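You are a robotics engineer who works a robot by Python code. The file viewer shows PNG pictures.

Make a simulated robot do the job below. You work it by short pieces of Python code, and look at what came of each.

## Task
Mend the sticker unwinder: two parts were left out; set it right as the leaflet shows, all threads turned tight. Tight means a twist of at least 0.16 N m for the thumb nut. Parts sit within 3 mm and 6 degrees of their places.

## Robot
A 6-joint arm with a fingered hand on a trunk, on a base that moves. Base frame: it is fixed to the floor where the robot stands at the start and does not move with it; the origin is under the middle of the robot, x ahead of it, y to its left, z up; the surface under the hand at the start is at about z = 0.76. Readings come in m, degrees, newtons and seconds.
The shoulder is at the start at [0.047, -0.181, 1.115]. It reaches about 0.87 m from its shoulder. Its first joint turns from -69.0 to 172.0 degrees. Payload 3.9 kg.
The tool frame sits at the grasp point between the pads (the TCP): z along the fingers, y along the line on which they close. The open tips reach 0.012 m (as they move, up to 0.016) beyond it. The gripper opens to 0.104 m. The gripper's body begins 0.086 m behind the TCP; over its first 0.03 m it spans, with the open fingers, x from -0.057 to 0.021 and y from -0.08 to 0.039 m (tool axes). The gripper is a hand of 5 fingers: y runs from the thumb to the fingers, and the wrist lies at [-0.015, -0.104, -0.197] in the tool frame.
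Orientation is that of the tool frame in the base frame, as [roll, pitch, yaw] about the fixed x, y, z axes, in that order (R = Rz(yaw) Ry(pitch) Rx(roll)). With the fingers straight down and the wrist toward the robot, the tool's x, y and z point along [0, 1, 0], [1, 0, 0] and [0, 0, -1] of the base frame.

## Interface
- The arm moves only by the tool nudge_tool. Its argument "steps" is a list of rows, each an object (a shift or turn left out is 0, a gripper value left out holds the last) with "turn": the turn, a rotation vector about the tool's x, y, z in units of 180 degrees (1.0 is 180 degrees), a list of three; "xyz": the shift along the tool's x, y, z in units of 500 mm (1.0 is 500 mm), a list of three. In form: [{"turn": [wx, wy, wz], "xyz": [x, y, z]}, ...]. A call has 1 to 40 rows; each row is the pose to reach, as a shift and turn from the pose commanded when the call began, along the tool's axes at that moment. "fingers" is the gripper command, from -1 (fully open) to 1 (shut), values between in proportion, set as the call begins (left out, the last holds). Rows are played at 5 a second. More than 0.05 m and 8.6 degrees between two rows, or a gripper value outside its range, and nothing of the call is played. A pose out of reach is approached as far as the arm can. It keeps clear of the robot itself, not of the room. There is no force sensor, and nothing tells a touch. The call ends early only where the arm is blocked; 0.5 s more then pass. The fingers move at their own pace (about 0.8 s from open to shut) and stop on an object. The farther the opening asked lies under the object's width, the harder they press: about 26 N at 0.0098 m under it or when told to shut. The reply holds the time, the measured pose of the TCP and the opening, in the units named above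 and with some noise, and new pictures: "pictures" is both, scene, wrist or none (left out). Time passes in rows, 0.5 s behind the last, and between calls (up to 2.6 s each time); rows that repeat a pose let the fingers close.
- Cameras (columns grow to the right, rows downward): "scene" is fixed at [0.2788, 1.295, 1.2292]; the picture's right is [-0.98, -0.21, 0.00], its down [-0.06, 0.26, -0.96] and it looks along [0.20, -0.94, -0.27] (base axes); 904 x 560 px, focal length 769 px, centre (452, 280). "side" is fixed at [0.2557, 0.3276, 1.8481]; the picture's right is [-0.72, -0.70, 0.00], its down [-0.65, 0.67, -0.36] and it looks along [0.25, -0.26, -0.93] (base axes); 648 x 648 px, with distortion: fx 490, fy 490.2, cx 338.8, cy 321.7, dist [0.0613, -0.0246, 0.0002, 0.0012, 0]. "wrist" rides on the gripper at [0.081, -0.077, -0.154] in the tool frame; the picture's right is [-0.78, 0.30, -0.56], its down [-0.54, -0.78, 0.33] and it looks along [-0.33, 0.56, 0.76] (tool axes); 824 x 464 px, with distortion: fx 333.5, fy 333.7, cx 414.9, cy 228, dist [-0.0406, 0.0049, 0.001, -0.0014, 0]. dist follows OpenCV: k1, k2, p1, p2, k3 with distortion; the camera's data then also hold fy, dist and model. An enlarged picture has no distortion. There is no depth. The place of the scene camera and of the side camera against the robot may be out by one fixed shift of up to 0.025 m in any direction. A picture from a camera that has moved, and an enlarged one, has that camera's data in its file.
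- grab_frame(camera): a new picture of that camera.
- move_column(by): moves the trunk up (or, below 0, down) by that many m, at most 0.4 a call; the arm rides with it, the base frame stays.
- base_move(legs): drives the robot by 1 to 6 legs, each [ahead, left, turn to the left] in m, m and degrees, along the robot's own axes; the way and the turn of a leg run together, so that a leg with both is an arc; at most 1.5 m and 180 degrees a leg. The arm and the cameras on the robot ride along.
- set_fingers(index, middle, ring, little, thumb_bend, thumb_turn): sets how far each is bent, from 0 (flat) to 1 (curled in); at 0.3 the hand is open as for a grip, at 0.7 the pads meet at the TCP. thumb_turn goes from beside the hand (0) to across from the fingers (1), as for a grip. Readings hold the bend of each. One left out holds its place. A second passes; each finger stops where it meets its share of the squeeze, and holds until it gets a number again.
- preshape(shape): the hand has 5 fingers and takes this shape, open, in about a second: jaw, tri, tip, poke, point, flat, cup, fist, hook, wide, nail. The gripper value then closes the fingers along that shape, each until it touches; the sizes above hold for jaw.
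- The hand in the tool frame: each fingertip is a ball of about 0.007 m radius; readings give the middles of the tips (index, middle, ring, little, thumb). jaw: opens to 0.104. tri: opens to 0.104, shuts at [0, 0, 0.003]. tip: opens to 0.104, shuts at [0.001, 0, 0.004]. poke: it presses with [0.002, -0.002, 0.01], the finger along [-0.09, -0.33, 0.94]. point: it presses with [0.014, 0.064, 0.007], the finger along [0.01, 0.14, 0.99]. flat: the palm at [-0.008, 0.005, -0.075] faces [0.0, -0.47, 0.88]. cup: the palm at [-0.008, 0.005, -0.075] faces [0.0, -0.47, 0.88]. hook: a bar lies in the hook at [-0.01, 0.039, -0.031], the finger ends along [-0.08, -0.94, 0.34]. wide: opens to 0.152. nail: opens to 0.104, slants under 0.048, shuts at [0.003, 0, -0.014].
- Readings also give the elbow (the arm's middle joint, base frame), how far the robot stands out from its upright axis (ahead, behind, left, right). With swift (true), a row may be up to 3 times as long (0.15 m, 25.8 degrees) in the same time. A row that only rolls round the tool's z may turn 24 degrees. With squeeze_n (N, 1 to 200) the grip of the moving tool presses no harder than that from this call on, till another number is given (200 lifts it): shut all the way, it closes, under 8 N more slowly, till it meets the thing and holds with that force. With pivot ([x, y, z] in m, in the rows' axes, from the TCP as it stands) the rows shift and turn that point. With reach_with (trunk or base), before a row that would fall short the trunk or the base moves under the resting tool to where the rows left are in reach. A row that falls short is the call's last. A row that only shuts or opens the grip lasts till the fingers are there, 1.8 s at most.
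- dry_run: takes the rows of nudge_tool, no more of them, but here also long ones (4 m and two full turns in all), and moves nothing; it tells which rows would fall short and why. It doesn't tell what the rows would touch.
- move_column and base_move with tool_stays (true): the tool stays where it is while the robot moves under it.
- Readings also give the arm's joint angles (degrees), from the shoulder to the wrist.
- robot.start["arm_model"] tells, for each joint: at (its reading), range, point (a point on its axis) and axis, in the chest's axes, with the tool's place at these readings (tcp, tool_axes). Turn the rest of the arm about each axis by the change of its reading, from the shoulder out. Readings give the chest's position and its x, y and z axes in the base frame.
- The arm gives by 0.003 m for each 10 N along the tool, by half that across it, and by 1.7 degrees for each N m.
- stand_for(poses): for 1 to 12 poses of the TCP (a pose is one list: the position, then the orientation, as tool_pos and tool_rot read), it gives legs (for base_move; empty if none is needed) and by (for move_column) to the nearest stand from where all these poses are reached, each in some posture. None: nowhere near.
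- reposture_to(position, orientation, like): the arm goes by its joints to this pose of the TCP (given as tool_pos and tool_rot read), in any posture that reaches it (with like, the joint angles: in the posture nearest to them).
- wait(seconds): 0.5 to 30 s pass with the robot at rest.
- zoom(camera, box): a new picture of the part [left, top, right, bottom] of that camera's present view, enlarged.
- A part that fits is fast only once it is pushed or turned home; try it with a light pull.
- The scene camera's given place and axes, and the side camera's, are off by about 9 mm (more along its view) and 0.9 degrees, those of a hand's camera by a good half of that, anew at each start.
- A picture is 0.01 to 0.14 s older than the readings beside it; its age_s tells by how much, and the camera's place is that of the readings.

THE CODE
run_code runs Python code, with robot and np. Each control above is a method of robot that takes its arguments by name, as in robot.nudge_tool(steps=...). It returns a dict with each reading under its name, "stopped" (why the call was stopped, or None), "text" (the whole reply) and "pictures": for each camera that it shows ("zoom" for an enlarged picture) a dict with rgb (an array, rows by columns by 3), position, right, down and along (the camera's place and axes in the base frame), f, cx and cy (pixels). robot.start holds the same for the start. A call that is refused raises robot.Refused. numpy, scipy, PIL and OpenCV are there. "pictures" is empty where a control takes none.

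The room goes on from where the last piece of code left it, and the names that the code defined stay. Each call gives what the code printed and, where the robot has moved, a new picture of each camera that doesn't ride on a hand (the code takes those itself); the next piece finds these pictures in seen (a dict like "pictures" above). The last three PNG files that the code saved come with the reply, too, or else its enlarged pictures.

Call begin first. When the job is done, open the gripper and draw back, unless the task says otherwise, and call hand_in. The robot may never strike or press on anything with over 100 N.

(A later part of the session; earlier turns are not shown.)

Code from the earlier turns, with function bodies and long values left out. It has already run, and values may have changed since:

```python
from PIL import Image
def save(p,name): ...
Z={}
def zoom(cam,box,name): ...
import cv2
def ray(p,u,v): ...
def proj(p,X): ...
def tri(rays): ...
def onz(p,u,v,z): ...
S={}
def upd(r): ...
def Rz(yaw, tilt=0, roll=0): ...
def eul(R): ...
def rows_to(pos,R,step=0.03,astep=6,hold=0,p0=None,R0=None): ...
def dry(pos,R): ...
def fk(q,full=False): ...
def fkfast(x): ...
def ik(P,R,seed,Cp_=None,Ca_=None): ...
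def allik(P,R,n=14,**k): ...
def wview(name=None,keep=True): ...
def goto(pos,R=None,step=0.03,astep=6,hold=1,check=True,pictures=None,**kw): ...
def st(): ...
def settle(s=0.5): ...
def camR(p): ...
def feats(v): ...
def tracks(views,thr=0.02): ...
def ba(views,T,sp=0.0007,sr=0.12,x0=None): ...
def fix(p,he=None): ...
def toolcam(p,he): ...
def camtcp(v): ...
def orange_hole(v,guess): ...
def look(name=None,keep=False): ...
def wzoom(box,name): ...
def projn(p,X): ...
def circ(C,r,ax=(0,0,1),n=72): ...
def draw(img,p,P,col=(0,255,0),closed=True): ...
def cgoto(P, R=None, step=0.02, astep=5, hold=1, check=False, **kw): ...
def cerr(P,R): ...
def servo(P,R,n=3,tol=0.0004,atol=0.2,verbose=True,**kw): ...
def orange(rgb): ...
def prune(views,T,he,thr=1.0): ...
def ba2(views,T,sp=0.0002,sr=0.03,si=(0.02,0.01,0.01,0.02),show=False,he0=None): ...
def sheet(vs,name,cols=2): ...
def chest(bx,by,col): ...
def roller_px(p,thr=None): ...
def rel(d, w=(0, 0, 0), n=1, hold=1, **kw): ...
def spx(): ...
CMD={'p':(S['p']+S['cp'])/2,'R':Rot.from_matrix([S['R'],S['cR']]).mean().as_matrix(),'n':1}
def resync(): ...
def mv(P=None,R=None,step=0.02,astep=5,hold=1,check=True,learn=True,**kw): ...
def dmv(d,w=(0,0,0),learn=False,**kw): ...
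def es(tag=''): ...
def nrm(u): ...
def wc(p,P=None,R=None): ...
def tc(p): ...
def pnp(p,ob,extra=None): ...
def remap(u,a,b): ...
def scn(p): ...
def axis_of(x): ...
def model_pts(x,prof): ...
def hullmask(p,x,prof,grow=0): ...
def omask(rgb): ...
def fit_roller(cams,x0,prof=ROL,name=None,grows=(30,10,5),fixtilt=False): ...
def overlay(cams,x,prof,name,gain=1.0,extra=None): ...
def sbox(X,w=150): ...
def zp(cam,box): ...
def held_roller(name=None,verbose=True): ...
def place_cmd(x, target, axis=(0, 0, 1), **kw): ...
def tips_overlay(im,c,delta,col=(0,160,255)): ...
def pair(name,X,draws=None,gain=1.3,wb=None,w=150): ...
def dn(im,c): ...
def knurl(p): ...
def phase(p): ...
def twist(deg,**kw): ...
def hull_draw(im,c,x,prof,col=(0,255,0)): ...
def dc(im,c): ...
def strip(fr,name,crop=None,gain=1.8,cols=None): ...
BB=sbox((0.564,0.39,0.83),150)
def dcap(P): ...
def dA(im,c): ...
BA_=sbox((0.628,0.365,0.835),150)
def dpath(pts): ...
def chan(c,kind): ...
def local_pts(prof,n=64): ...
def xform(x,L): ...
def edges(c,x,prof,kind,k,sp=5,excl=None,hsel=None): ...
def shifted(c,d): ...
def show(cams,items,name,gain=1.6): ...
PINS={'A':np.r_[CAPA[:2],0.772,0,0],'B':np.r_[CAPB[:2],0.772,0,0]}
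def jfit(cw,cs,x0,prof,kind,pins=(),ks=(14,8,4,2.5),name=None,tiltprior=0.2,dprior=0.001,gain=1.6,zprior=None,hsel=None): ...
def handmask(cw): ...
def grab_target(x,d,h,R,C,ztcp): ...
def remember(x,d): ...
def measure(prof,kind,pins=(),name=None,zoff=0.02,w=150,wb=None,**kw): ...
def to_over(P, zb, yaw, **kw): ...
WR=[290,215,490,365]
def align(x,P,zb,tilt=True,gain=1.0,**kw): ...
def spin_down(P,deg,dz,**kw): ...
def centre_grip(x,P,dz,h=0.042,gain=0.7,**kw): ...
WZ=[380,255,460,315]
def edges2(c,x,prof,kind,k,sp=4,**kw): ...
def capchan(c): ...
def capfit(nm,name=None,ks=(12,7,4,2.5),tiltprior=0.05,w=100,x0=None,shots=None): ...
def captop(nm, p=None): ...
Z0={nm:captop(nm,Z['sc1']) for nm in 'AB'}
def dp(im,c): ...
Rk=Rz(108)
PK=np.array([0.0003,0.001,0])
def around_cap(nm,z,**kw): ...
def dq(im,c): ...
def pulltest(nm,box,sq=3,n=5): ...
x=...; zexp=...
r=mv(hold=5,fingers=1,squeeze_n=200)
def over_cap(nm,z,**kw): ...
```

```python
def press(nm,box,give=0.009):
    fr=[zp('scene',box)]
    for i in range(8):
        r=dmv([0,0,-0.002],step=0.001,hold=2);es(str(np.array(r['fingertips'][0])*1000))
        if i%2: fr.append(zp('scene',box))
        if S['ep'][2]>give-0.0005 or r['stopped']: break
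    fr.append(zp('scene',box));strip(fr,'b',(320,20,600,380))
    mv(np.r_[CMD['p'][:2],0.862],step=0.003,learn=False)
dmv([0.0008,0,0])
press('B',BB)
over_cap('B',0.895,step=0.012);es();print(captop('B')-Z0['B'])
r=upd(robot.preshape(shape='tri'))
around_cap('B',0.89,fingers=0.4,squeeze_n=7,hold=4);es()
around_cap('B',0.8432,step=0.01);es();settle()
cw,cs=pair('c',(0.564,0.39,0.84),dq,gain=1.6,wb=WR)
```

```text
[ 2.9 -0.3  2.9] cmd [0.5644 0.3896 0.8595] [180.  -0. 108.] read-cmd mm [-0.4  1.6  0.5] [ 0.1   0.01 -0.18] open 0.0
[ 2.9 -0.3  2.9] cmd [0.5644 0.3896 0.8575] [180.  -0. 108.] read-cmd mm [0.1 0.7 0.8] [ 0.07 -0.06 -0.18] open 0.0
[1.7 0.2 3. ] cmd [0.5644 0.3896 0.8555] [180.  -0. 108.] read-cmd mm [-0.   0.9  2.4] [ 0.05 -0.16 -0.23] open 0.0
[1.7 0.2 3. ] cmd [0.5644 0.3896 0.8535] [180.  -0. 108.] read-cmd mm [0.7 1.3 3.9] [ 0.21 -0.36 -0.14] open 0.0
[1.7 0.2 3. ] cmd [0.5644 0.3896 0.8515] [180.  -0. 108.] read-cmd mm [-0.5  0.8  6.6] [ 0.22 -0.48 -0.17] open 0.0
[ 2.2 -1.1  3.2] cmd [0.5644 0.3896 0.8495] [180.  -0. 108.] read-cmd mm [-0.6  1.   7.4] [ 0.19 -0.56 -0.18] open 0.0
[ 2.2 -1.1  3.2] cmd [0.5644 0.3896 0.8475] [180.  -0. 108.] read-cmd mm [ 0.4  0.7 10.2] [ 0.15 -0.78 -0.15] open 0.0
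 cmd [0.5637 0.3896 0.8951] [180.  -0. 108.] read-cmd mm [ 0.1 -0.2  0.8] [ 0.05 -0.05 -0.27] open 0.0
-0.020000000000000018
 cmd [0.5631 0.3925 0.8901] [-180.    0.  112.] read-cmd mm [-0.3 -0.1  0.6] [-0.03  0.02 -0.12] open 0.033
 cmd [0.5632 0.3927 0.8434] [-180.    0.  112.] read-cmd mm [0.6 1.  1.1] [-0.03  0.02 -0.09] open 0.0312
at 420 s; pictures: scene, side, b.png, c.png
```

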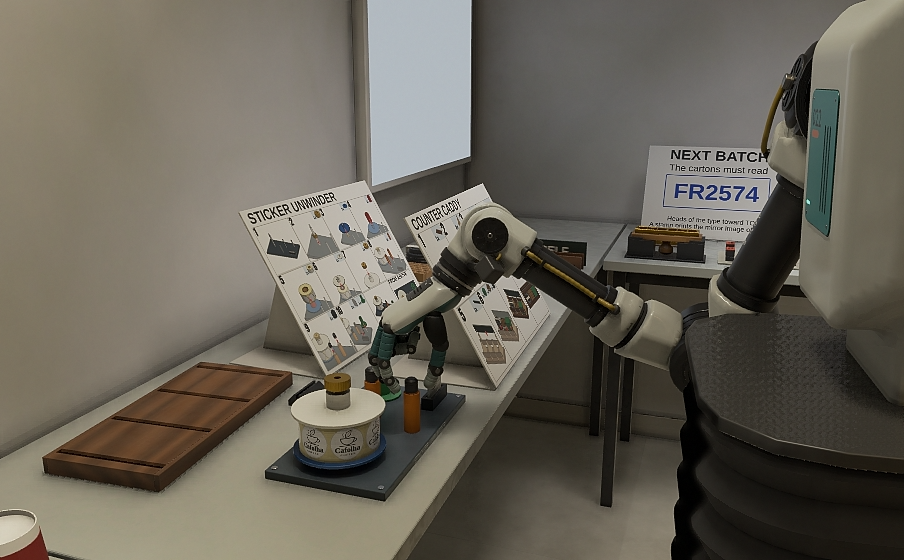

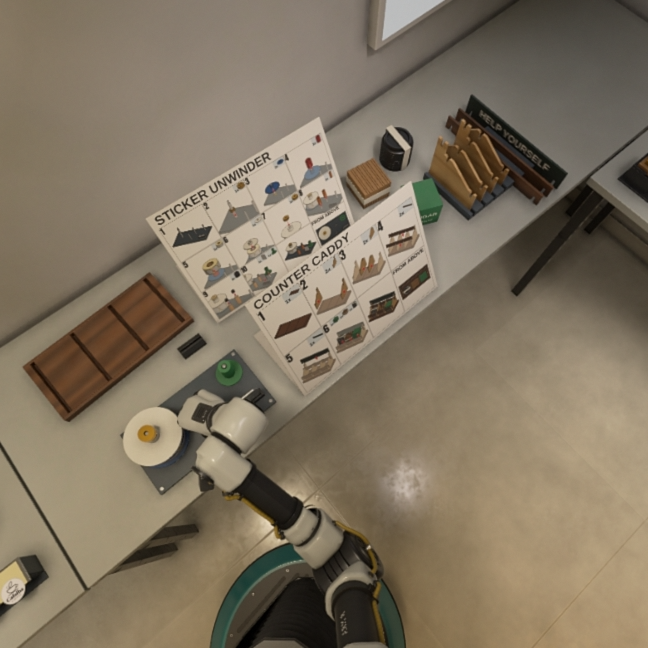

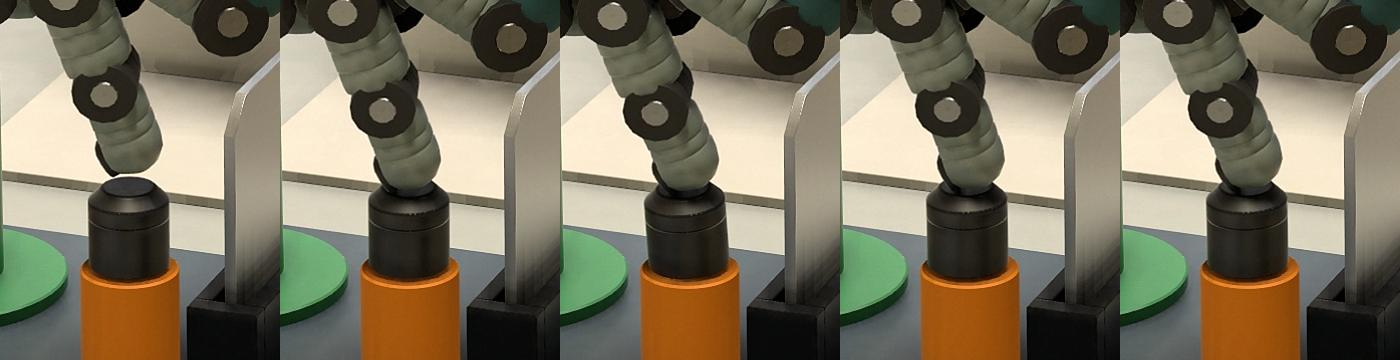

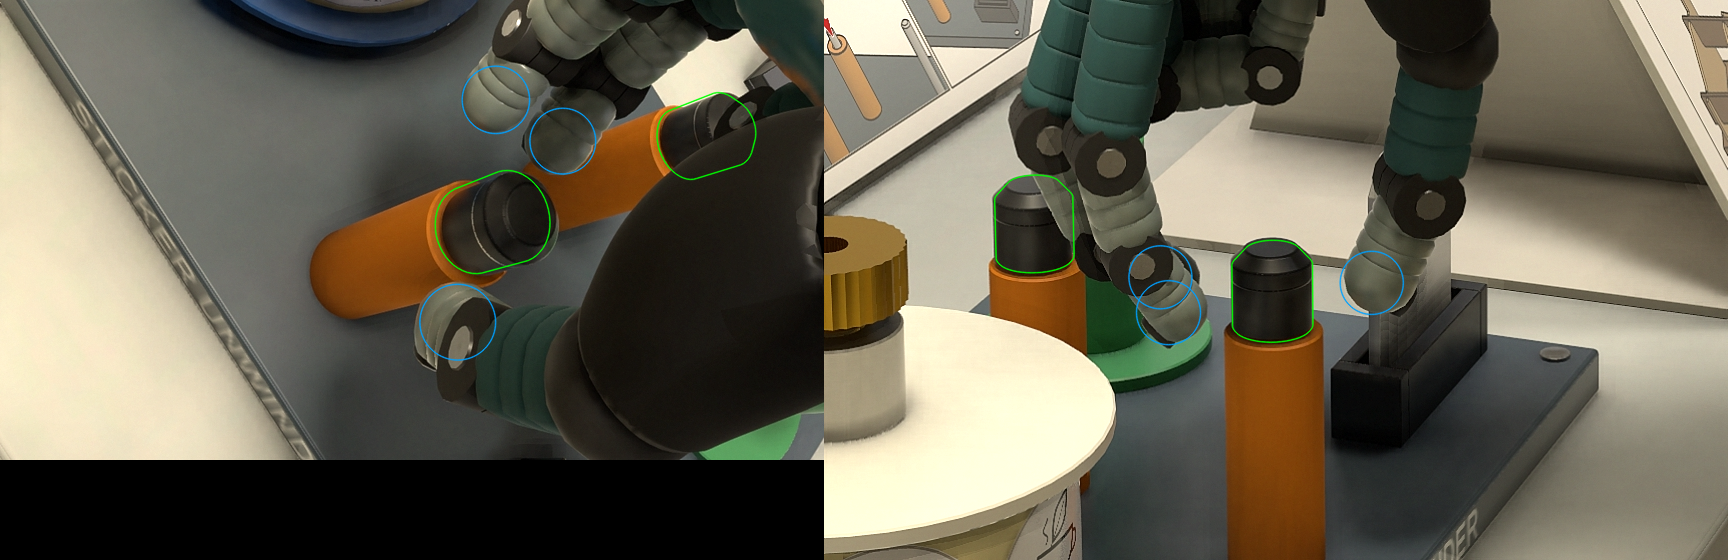

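```python
pulltest('B',BB,sq=4,n=5)
mv(hold=4,fingers=0.4,squeeze_n=8);print(captop('B')-Z0['B'])
mv(CMD['p']+[0,0,0.035],step=0.01);es();print(captop('B')-Z0['B'],captop('A')-Z0['A'])
```

```text
cmd [0.5632 0.3927 0.8434] [-180.    0.  112.] read-cmd mm [0.6 1.  0.6] [-0.03  0.04 -0.07] open 0.0082
[  9.1   6.9   3.9  -8.9  14.8   3.6   0.5 -14.    3.2] -0.020000000000000018
-0.03 cmd [0.5632 0.3927 0.8444] [-180.    0.  112.] read-cmd mm [0.4 1.1 0.1] [-0.02  0.04 -0.07] open 0.0083
-0.01 cmd [0.5632 0.3927 0.8454] [-180.    0.  112.] read-cmd mm [-1.   1.8 -1.4] [-0.01  0.06 -0.11] open 0.0076
-0.03 cmd [0.5632 0.3927 0.8464] [-180.    0.  112.] read-cmd mm [-0.6  1.8 -0.4] [-0.03  0.15 -0.08] open 0.0058
-0.03 cmd [0.5632 0.3927 0.8474] [-180.    0.  112.] read-cmd mm [ 0.2  1.4 -0.8] [ 0.    0.06 -0.05] open 0.0081
-0.03 cmd [0.5632 0.3927 0.8484] [-180.    0.  112.] read-cmd mm [ 0.2  0.4 -0.9] [-0.02  0.05 -0.05] open 0.0056
-0.030000000000000027
 cmd [0.5633 0.3927 0.8834] [-180.    0.  112.] read-cmd mm [ 0.3  0.2 -0.2] [-0.04  0.1  -0.13] open 0.0323
-0.010000000000000009 -0.21000000000000002
at 433 s; pictures: scene, side, a.png
```

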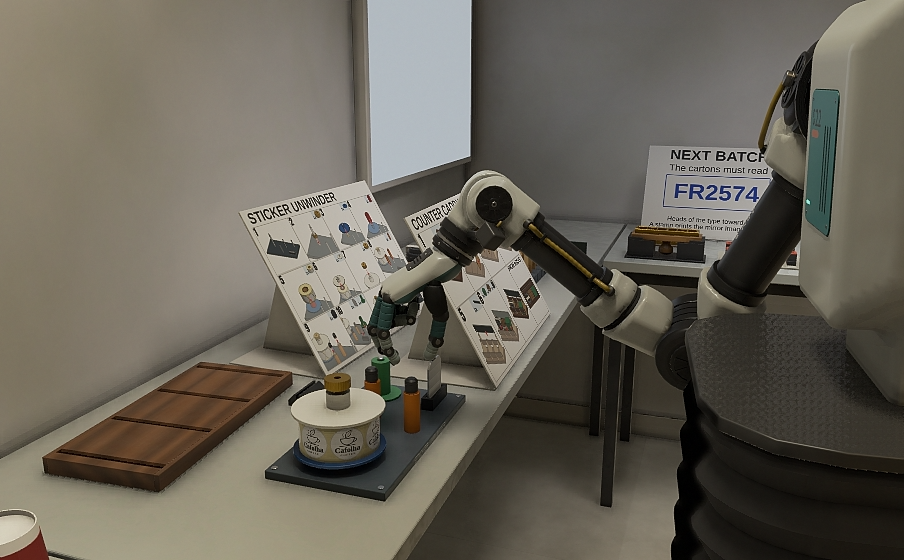

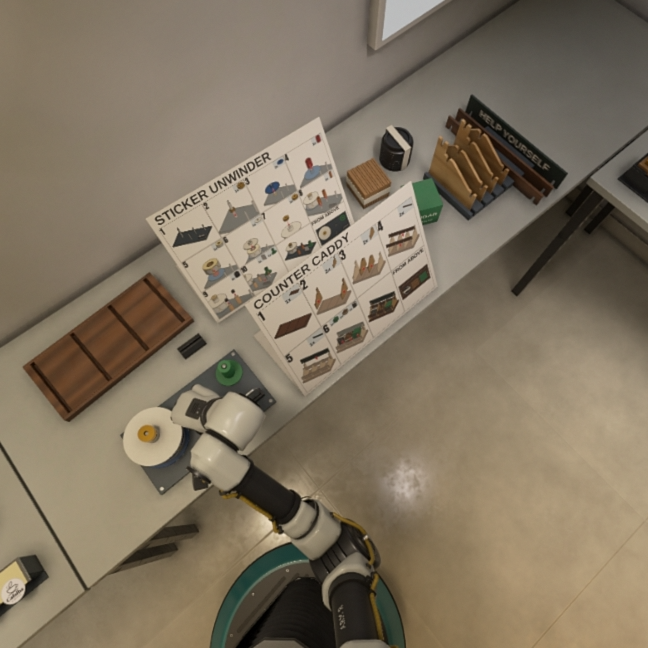

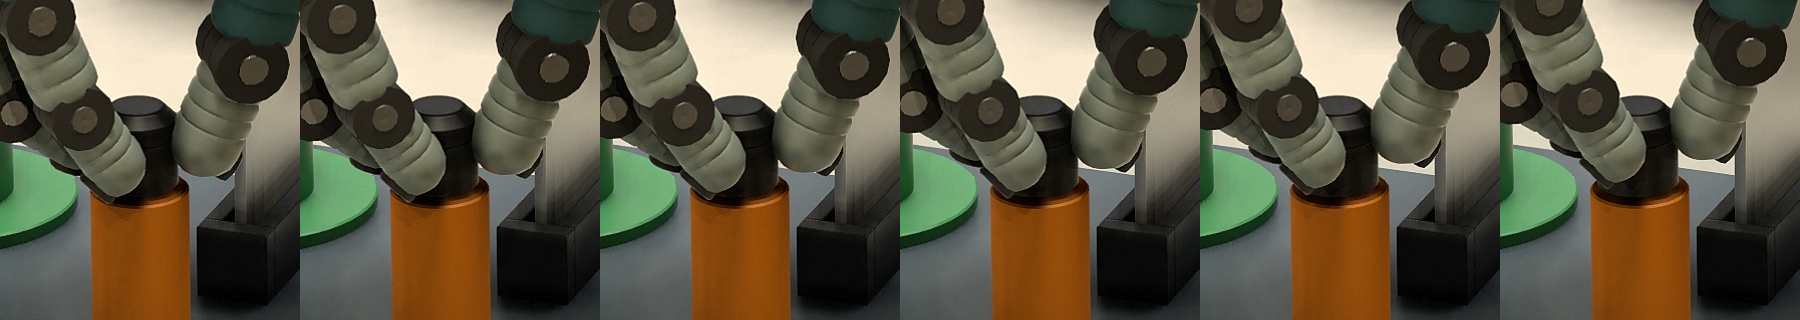

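```python
mv((0.60,0.33,0.96),Rz(100));settle()
now=zp('scene',[300,350,450,443]);old=Z['sc1']
print(captop('A',now)-Z0['A'],captop('B',now)-Z0['B'])
def crop(p,u,s=5,h=70): 
    M=np.array([[s,0,h*s-s*u[0]-60],[0,s,h*s-s*u[1]]],float);return cv2.warpAffine(p['rgb'],M,(2*h*s-120,2*h*s-100),flags=cv2.INTER_CUBIC)
rows=[]
for nm in 'AB':
    u=proj(scn(now),np.r_[PINS[nm][:2],0.837]);a=crop(old,u);b=crop(now,u)
    ga,gb=[cv2.cvtColor(i,cv2.COLOR_RGB2GRAY) for i in (a,b)]
    rows.append(np.hstack([a,b,np.dstack([ga,gb,gb])]))
Image.fromarray(np.clip(np.vstack(rows)*2.2,0,255).astype(np.uint8)).save('a.png')
```

```text
-0.2 -0.010000000000000009
at 435 s; pictures: scene, side, a.png
```

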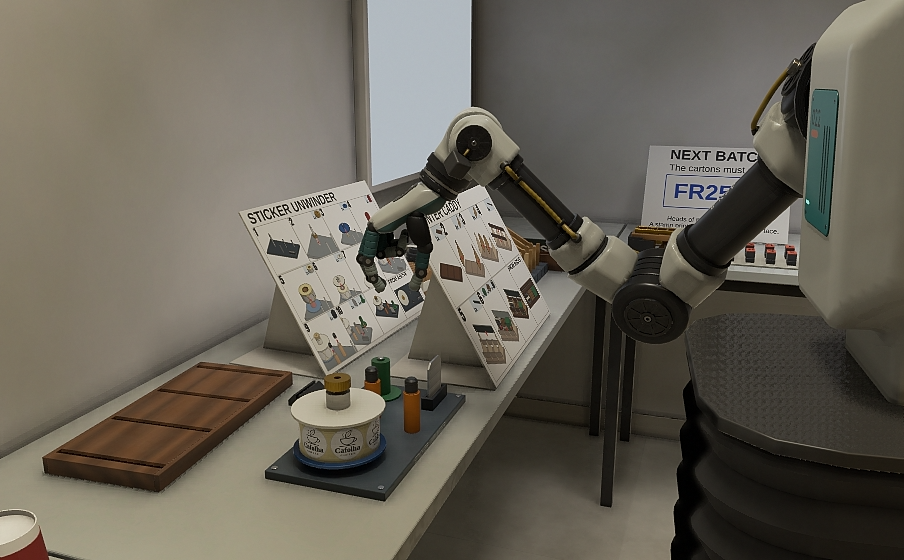

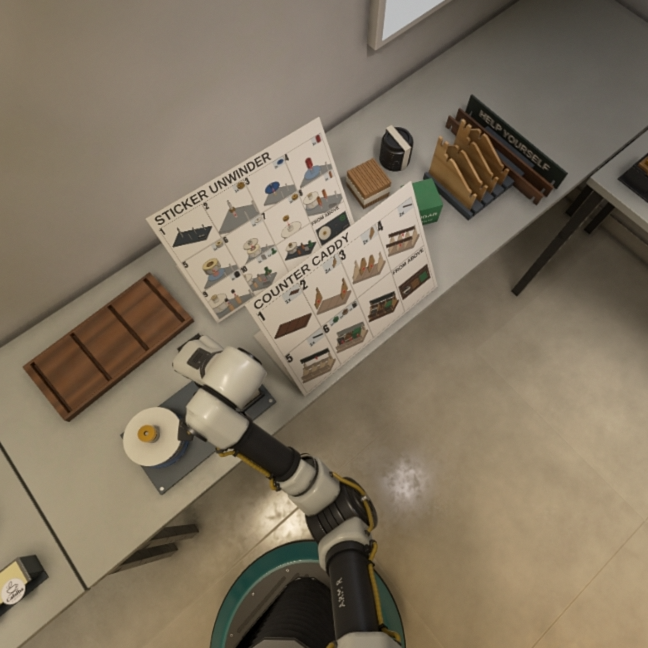

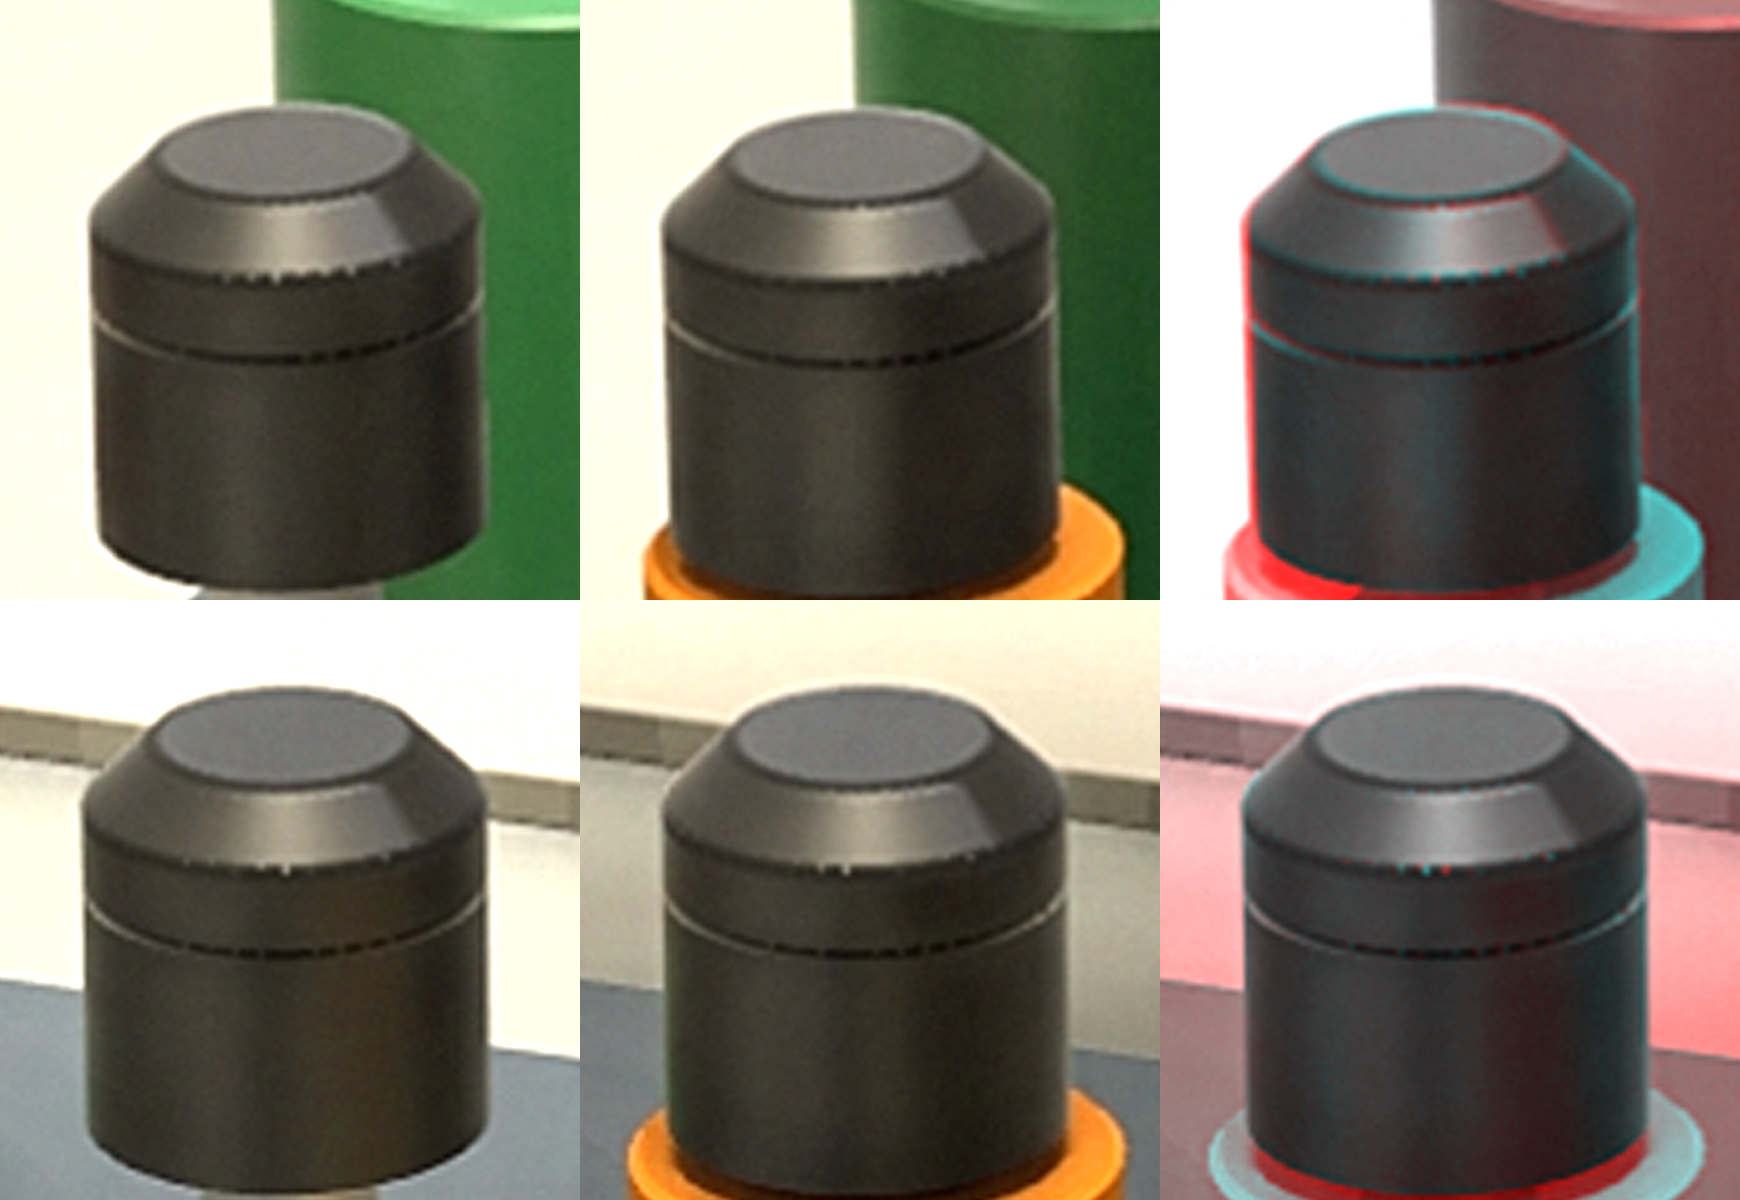

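```python
def capshift(nm,p=None):
    p=zp('scene',[300,350,450,443]) if p is None else p
    u=proj(scn(p),np.r_[PINS[nm][:2],0.8464]);x0,y0=int(u[0])-30,int(u[1])-14
    f=lambda im:cv2.GaussianBlur(np.log(cv2.cvtColor(im,cv2.COLOR_RGB2GRAY).astype(np.float32)+10),(0,0),0.8)
    a,b=f(old['rgb']),f(p['rgb']);Tm=a[y0:y0+30,x0:x0+56]
    W=np.array([[1,0,x0],[0,1,y0]],np.float32)
    cc,W=cv2.findTransformECC(Tm,b,W,cv2.MOTION_TRANSLATION,(3,100,1e-6),None,1)
    return ((W[:,2]-[x0,y0])/4.45).round(2),round(cc,3)
print(capshift('A',now),capshift('B',now))
around_cap('A',0.89,fingers=0.4,squeeze_n=7);around_cap('A',0.8432,step=0.01);es()
mv(hold=10,fingers=1,squeeze_n=7);settle();es();print(capshift('A'))
fr=[]
for dx in (-0.0012,-0.0012,0.0024,0.0015,-0.0015):
    dmv(np.array([0.95,0.3,0])*dx,step=0.001);es(str(capshift('A')));fr.append(zp('scene',BA_))
strip(fr,'a',(310,100,610,420))
```

```text
(array([-0.33,  0.2 ]), 0.99) (array([-0.03, -0.01]), 0.993)
 cmd [0.6268 0.3675 0.8432] [180.   0. 112.] read-cmd mm [ 0.4  0.8 -0.3] [ 0.02 -0.29 -0.19] open 0.0323
 cmd [0.6268 0.3675 0.8432] [180.   0. 112.] read-cmd mm [ 0.6  1.1 -0.7] [ 0.   -0.23 -0.18] open 0.01
(array([0.07, 0.09]), 0.903)
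(array([0.14, 0.07]), 0.869) cmd [0.6257 0.3671 0.8432] [180.   0. 112.] read-cmd mm [ 1.1  1.2 -0.6] [ 0.02 -0.22 -0.16] open 0.0102
(array([0.07, 0.05]), 0.829) cmd [0.6245 0.3668 0.8432] [180.   0. 112.] read-cmd mm [0.8 1.  0.8] [ 0.04 -0.26 -0.15] open 0.0072
(array([-0.03,  0.08]), 0.842) cmd [0.6268 0.3675 0.8432] [180.   0. 112.] read-cmd mm [ 0.   0.5 -0.6] [ 0.  -0.2 -0.1] open 0.0065
(array([0.13, 0.08]), 0.862) cmd [0.6282 0.3679 0.8432] [180.   0. 112.] read-cmd mm [-0.4  0.9  0.1] [-0.   -0.18 -0.17] open 0.0065
(array([-0.  ,  0.08]), 0.84) cmd [0.6268 0.3675 0.8432] [180.   0. 112.] read-cmd mm [0.8 1.  0.1] [ 0.03 -0.19 -0.11] open 0.0078
at 446 s; pictures: scene, side, a.png
```

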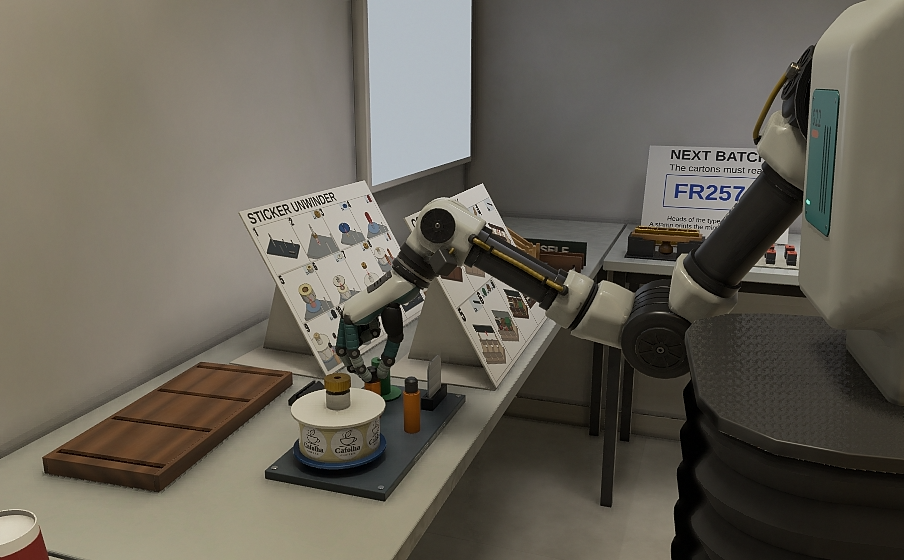

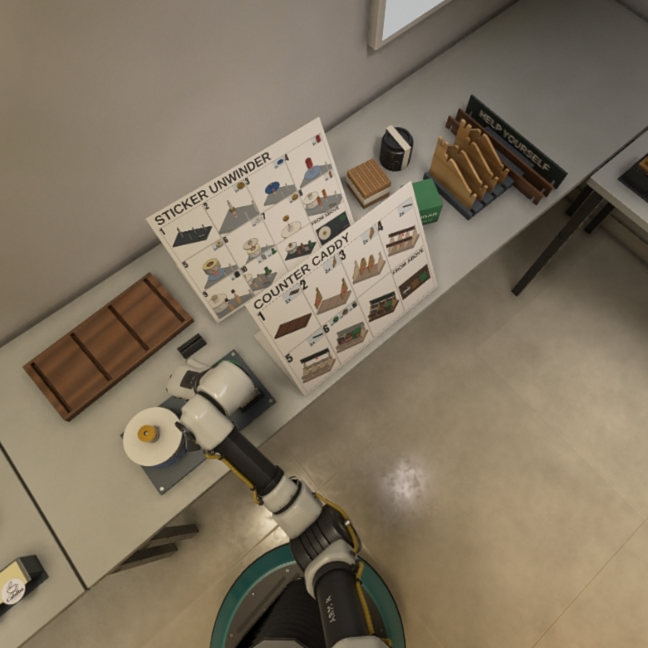

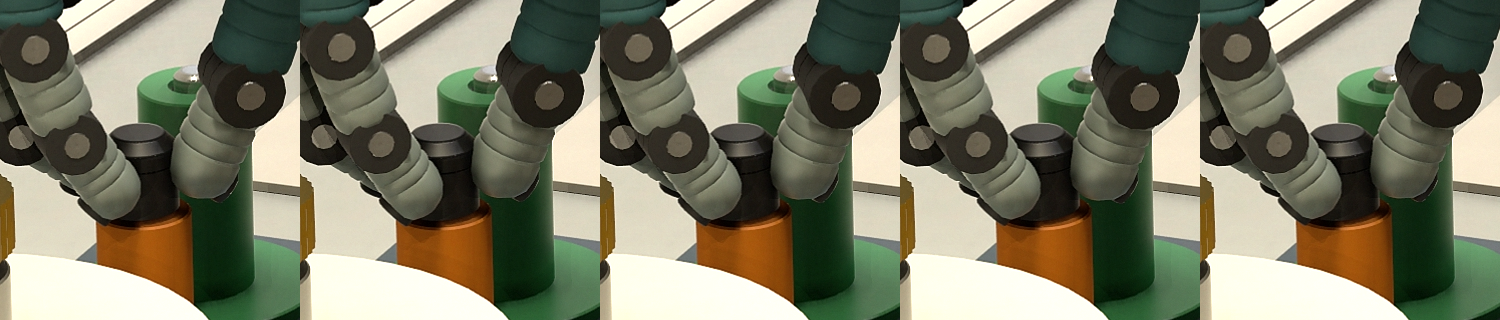

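```python
mv(hold=4,fingers=0.4,squeeze_n=8)
mv(CMD['p']+np.array([0,0,0.035]),step=0.01)
es()
print('A',capshift('A'), captop('A')-Z0['A'])
print('B',capshift('B'), captop('B')-Z0['B'])
```

```text
cmd [0.627  0.3674 0.8781] [179.9   0.  111.9] read-cmd mm [ 1.2 -0.5 -0.1] [ 0.06 -0.25 -0.2 ] open 0.0307
A (array([-0.29,  0.2 ]), 0.989) -0.19
B (array([-0.01,  0.  ]), 0.996) 0.0
at 449 s; pictures: scene, side, 1065_zoom.png, 1066_zoom.png, 1067_zoom.png
```

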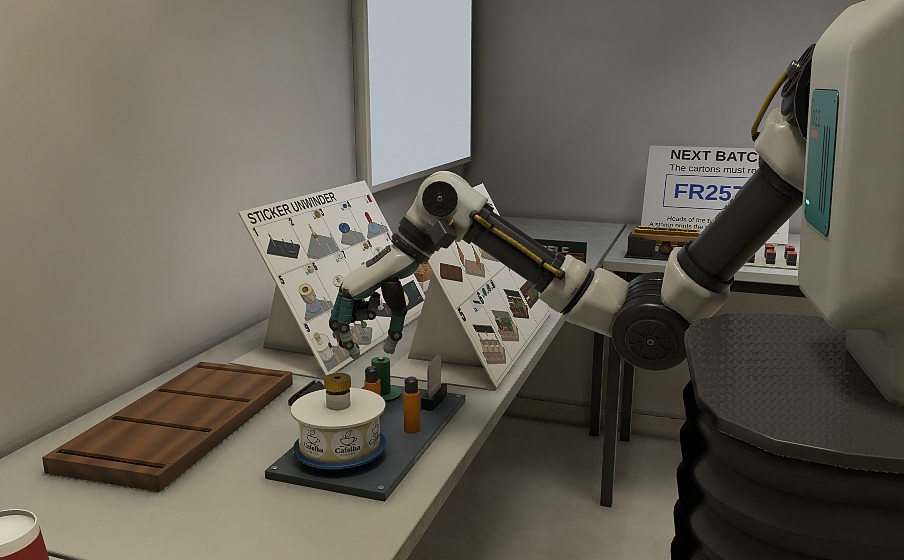

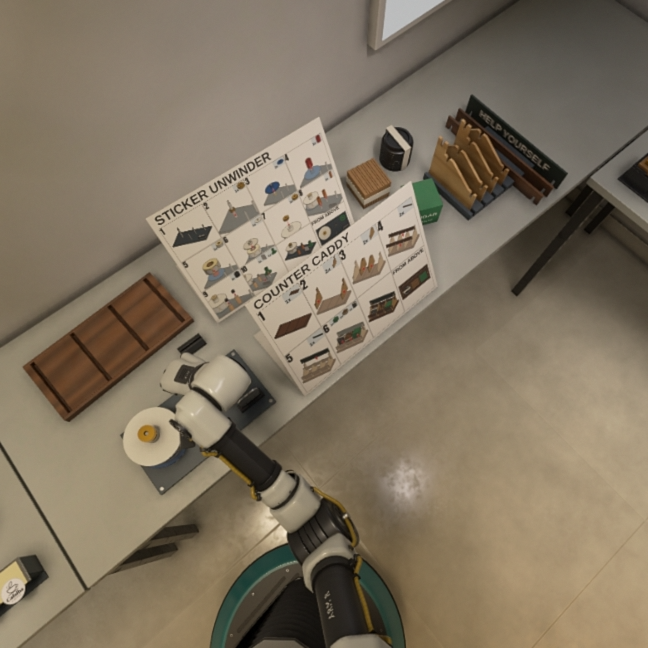

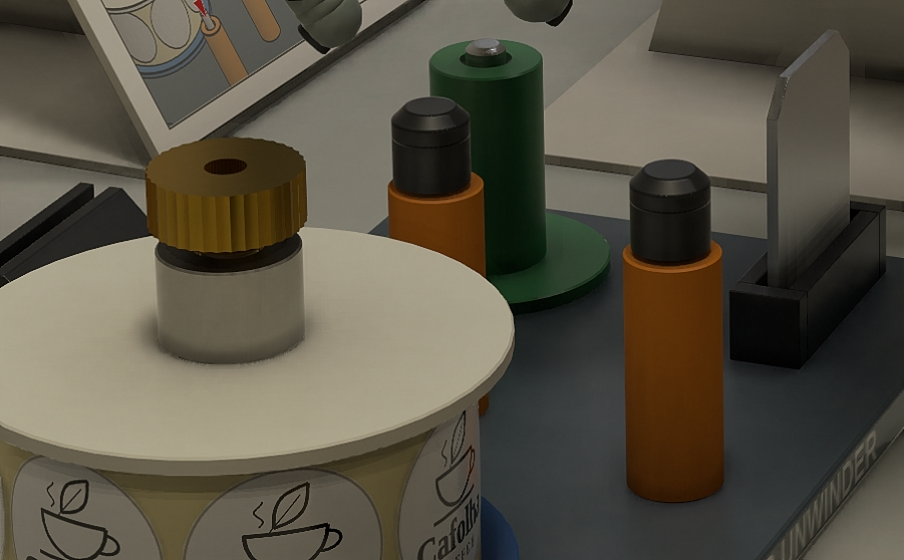

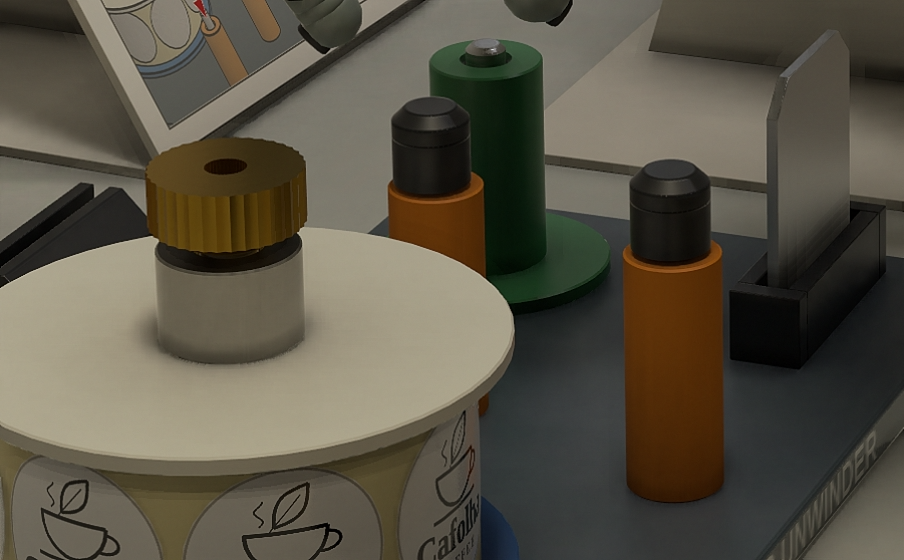

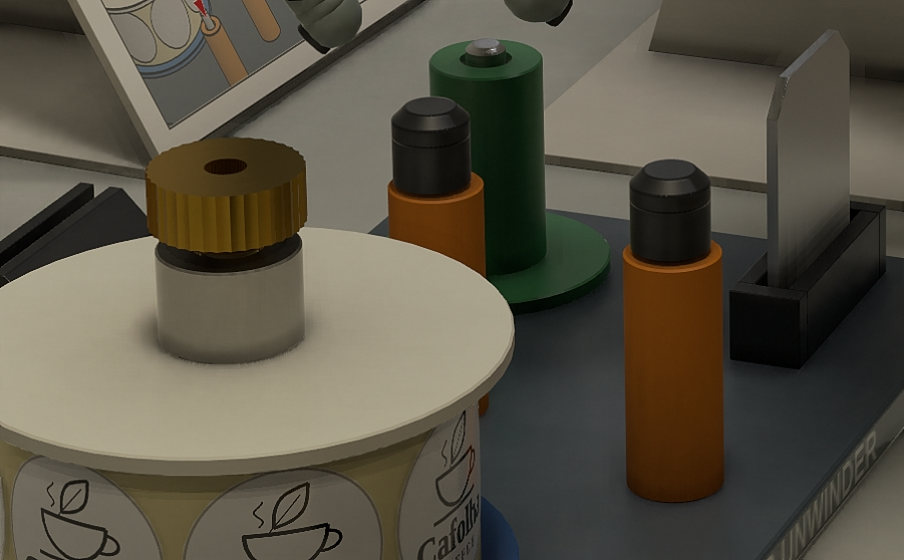

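```python
from PIL import Image
p=zp('scene',[300,350,450,443])
a=old['rgb'];b=p['rgb']
def crop(im,box,k=4):
    x0,y0,x1,y1=box
    c=im[y0:y1,x0:x1].astype(np.float32)
    c=(255*(c/255)**0.55).clip(0,255).astype(np.uint8)
    return cv2.resize(c,None,fx=k,fy=k,interpolation=cv2.INTER_CUBIC)
bA=(375,80,495,230);bB=(610,145,730,295)
im=np.vstack([np.hstack([crop(a,bA),crop(b,bA)]),np.hstack([crop(a,bB),crop(b,bB)])])
Image.fromarray(im).save('cmp.png')
```

```text
at 449 s; pictures: cmp.png
```

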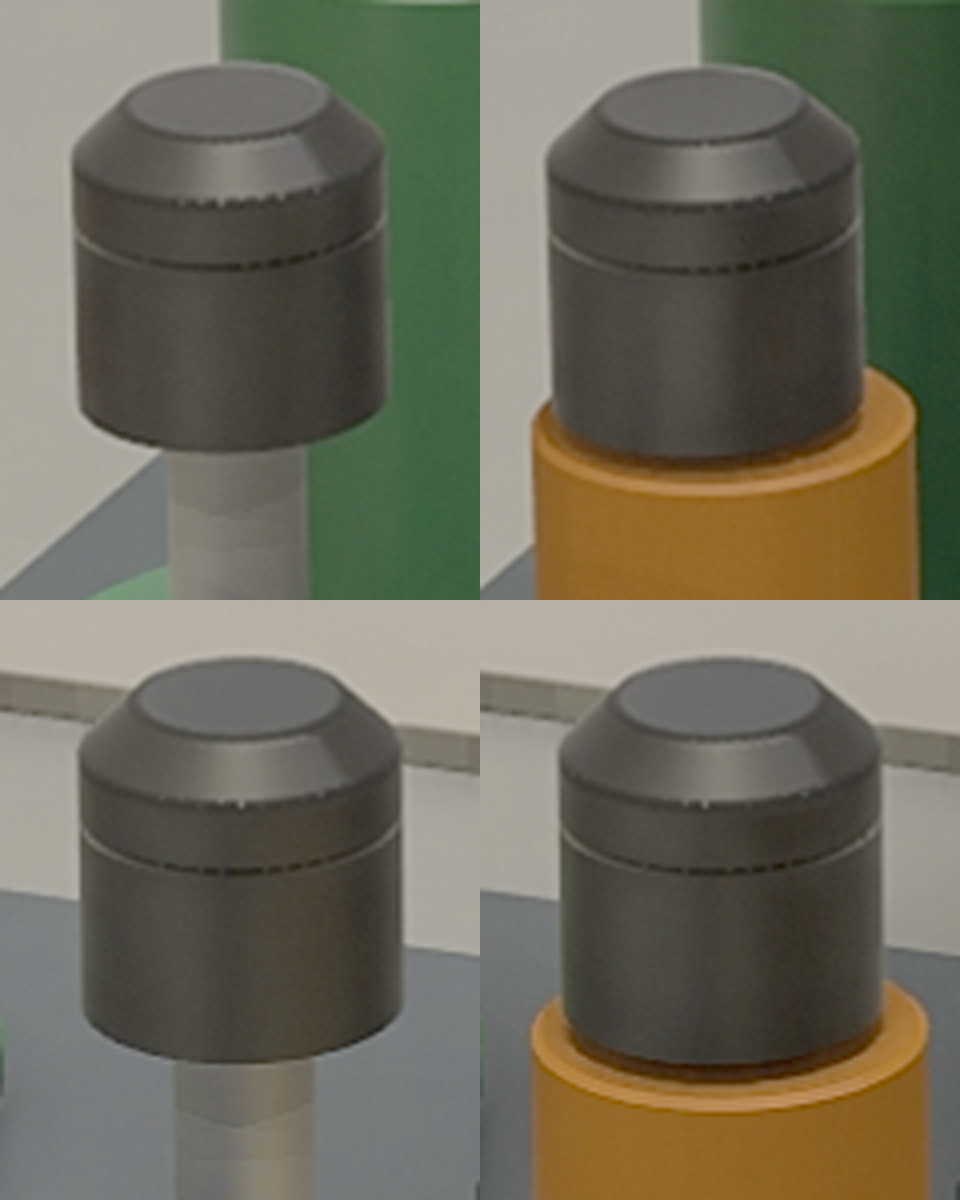

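```python
around_cap('A',0.8432,step=0.008);es()
mv(hold=10,fingers=1,squeeze_n=12);settle(1.0);es();print(np.array(S['r']['fingertips'])[[0,1,4]].ravel()*1000,captop('A')-Z0['A'])
fr=[zp('scene',BA_)]
for i in range(4):
    dmv([0,0,0.001],step=0.001);h=captop('A')-Z0['A'];es('%.2f'%h);fr.append(zp('scene',BA_))
    if h>0.6: break
strip(fr,'a',(310,100,610,420))
```

```text
cmd [0.6268 0.3674 0.8431] [180.   0. 112.] read-cmd mm [-0.   0.3 -0.7] [ 0.03 -0.26 -0.21] open 0.0307
 cmd [0.6268 0.3674 0.8431] [180.   0. 112.] read-cmd mm [-0.2 -0.1 -1. ] [-0.02 -0.22 -0.14] open 0.0085
[  9.    7.    4.4  -8.   13.4   4.2   0.  -11.8   1.6] -0.16999999999999998
-0.17 cmd [0.6268 0.3674 0.8441] [180.   0. 112.] read-cmd mm [-0.2 -0.4 -2. ] [-0.05 -0.13 -0.21] open 0.0088
-0.16 cmd [0.6268 0.3674 0.8451] [180.   0. 112.] read-cmd mm [-0.8  0.8 -2.8] [0.03 0.17 0.05] open 0.0087
-0.16 cmd [0.6268 0.3674 0.8461] [180.   0. 112.] read-cmd mm [-1.   1.  -3.2] [0.02 0.16 0.03] open 0.0088
-0.19 cmd [0.6268 0.3674 0.8471] [180.   0. 112.] read-cmd mm [-0.8  1.2  1.7] [ 0.15 -0.16 -0.08] open 0.0091
at 458 s; pictures: scene, side, a.png
```

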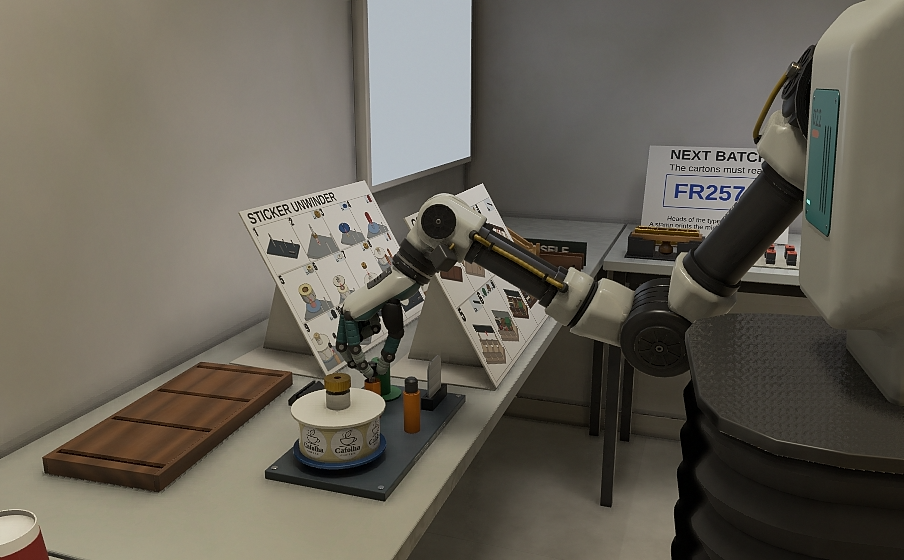

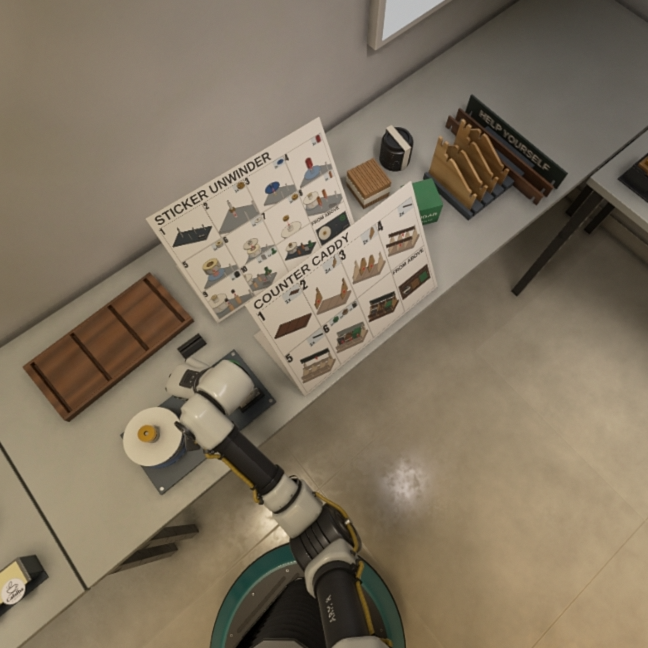

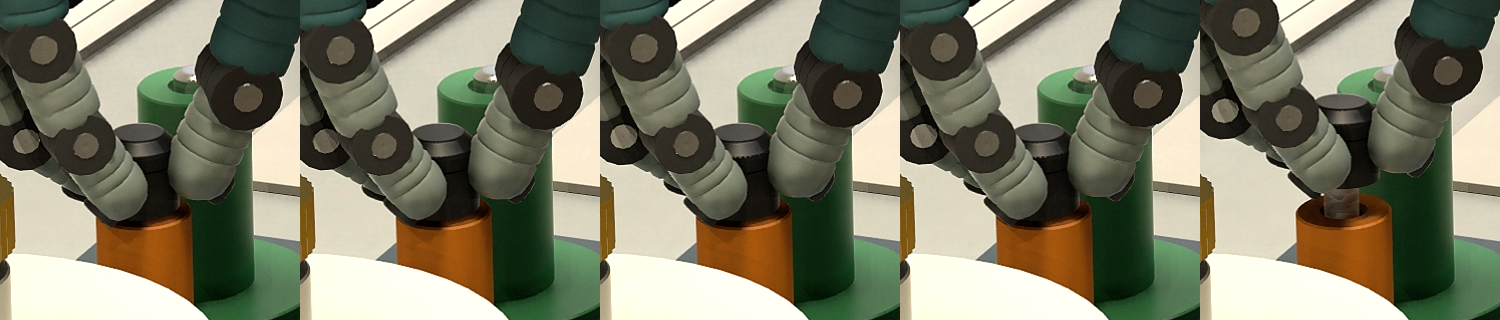

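```python
fr=[zp('scene',BA_)]
for i in range(5):
    dmv([0,0,-0.0018],step=0.001,hold=2);es('%.2f'%(captop('A')-Z0['A']));fr.append(zp('scene',BA_))
    if S['ep'][2]>0.003: break
strip(fr,'a',(310,100,610,420))
```

```text
-1.14 cmd [0.6268 0.3674 0.8453] [180.   0. 112.] read-cmd mm [0.9 0.6 0.9] [ 0.01 -0.29 -0.09] open 0.0093
-1.52 cmd [0.6268 0.3674 0.8435] [180.   0. 112.] read-cmd mm [0.2 1.3 2.1] [ 0.13 -0.21 -0.04] open 0.0092
-0.26 cmd [0.6268 0.3674 0.8417] [180.   0. 112.] read-cmd mm [1.5 0.9 2.1] [ 0.08 -0.31 -0.07] open 0.0091
-1.38 cmd [0.6268 0.3674 0.8399] [180.   0. 112.] read-cmd mm [0.4 1.4 2.1] [ 0.11 -0.24 -0.01] open 0.0087
0.20 cmd [0.6268 0.3674 0.8381] [180.   0. 112.] read-cmd mm [-0.3  0.8  2.4] [ 0.06 -0.24 -0.05] open 0.0087
at 462 s; pictures: scene, side, a.png
```

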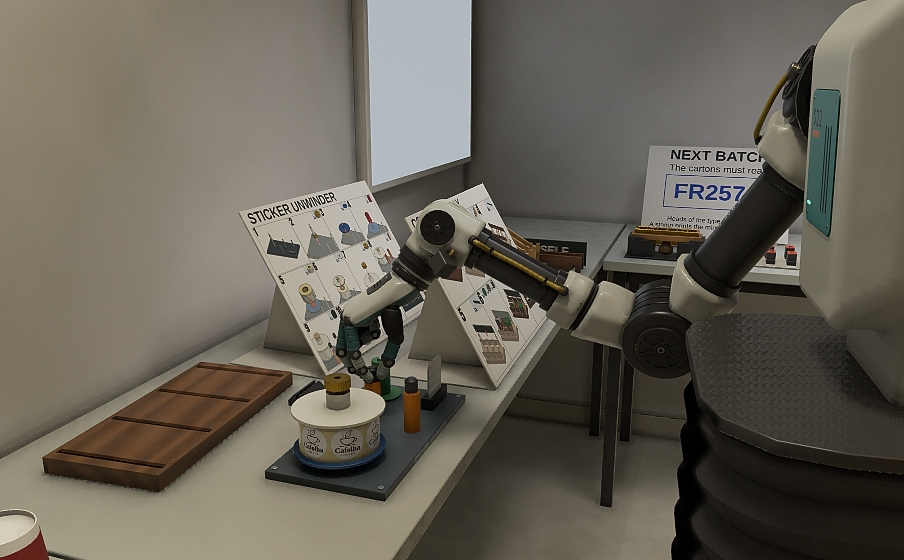

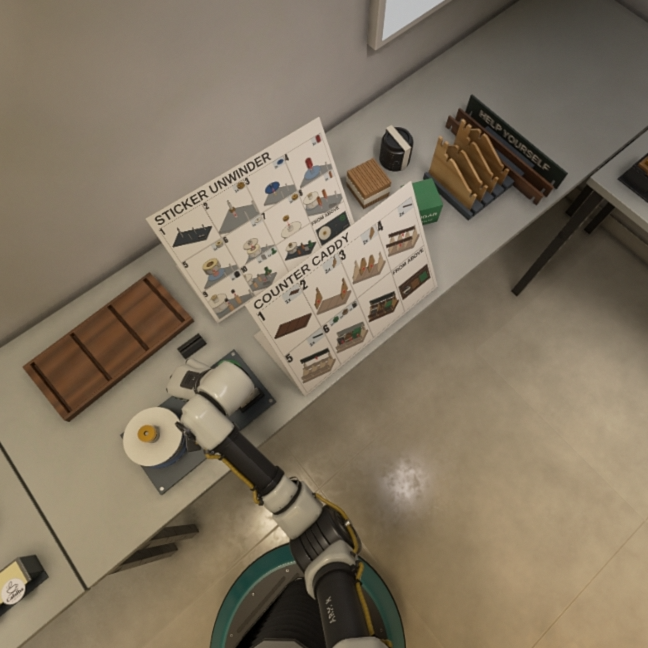

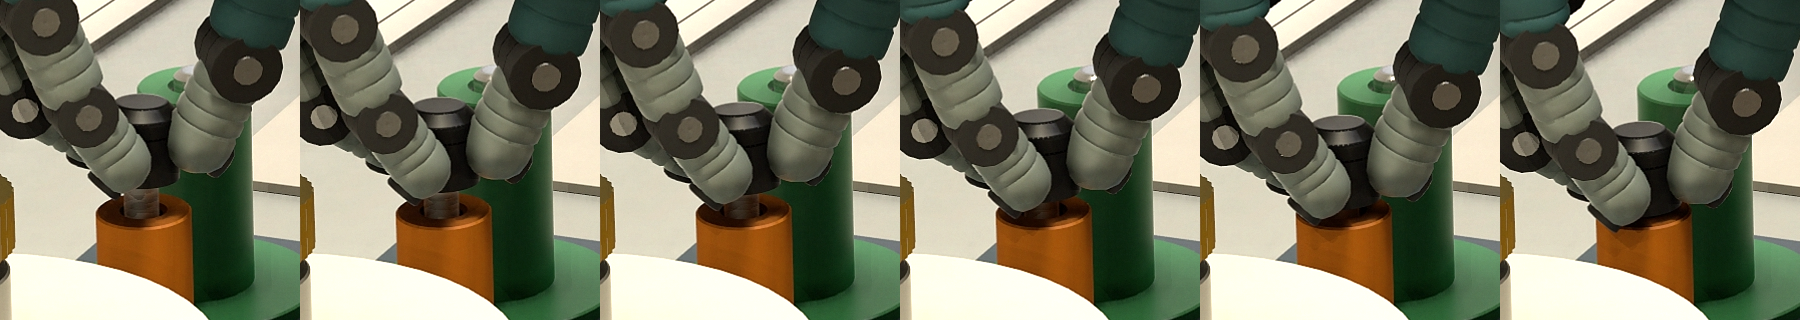

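```python
mv(hold=4,fingers=0.4,squeeze_n=8)
mv(CMD['p']+np.array([0,0,0.04]),step=0.01);es()
print('A',capshift('A'), captop('A')-Z0['A'])
over_cap('A',0.90);es()
upd(robot.preshape(shape='poke'))
mv(hold=5,fingers=1,squeeze_n=200)
over_cap('A',0.870,step=0.01);es()
over_cap('A',0.8615,step=0.004);es()
print('A',capshift('A'), captop('A')-Z0['A'])
p=zp('scene',BA_)
Image.fromarray(p['rgb']).save('c.png')
Image.fromarray(S['v']['rgb']).save('w.png')
```

```text
cmd [0.6269 0.3675 0.8782] [179.9   0.  112. ] read-cmd mm [0.8 0.3 0.8] [ 0.06 -0.08 -0.06] open 0.0337
A (array([0.09, 0.07]), 0.993) -0.05
 cmd [0.6273 0.3646 0.9001] [180.  -0. 108.] read-cmd mm [-0.3  1.1  0.4] [0.19 0.02 0.05] open 0.0337
 cmd [0.6274 0.3644 0.8699] [-180.    0.  108.] read-cmd mm [ 0.1 -0.6 -0.6] [-0.24 -0.05  0.14] open 0.0001
 cmd [0.6273 0.3643 0.8614] [-180.    0.  108.] read-cmd mm [-0.6 -0.9 -0.4] [-0.19  0.04  0.1 ] open 0.0001
A (array([-0.09,  0.17]), 0.708) -0.12000000000000001
at 472 s; pictures: scene, side, c.png, w.png
```

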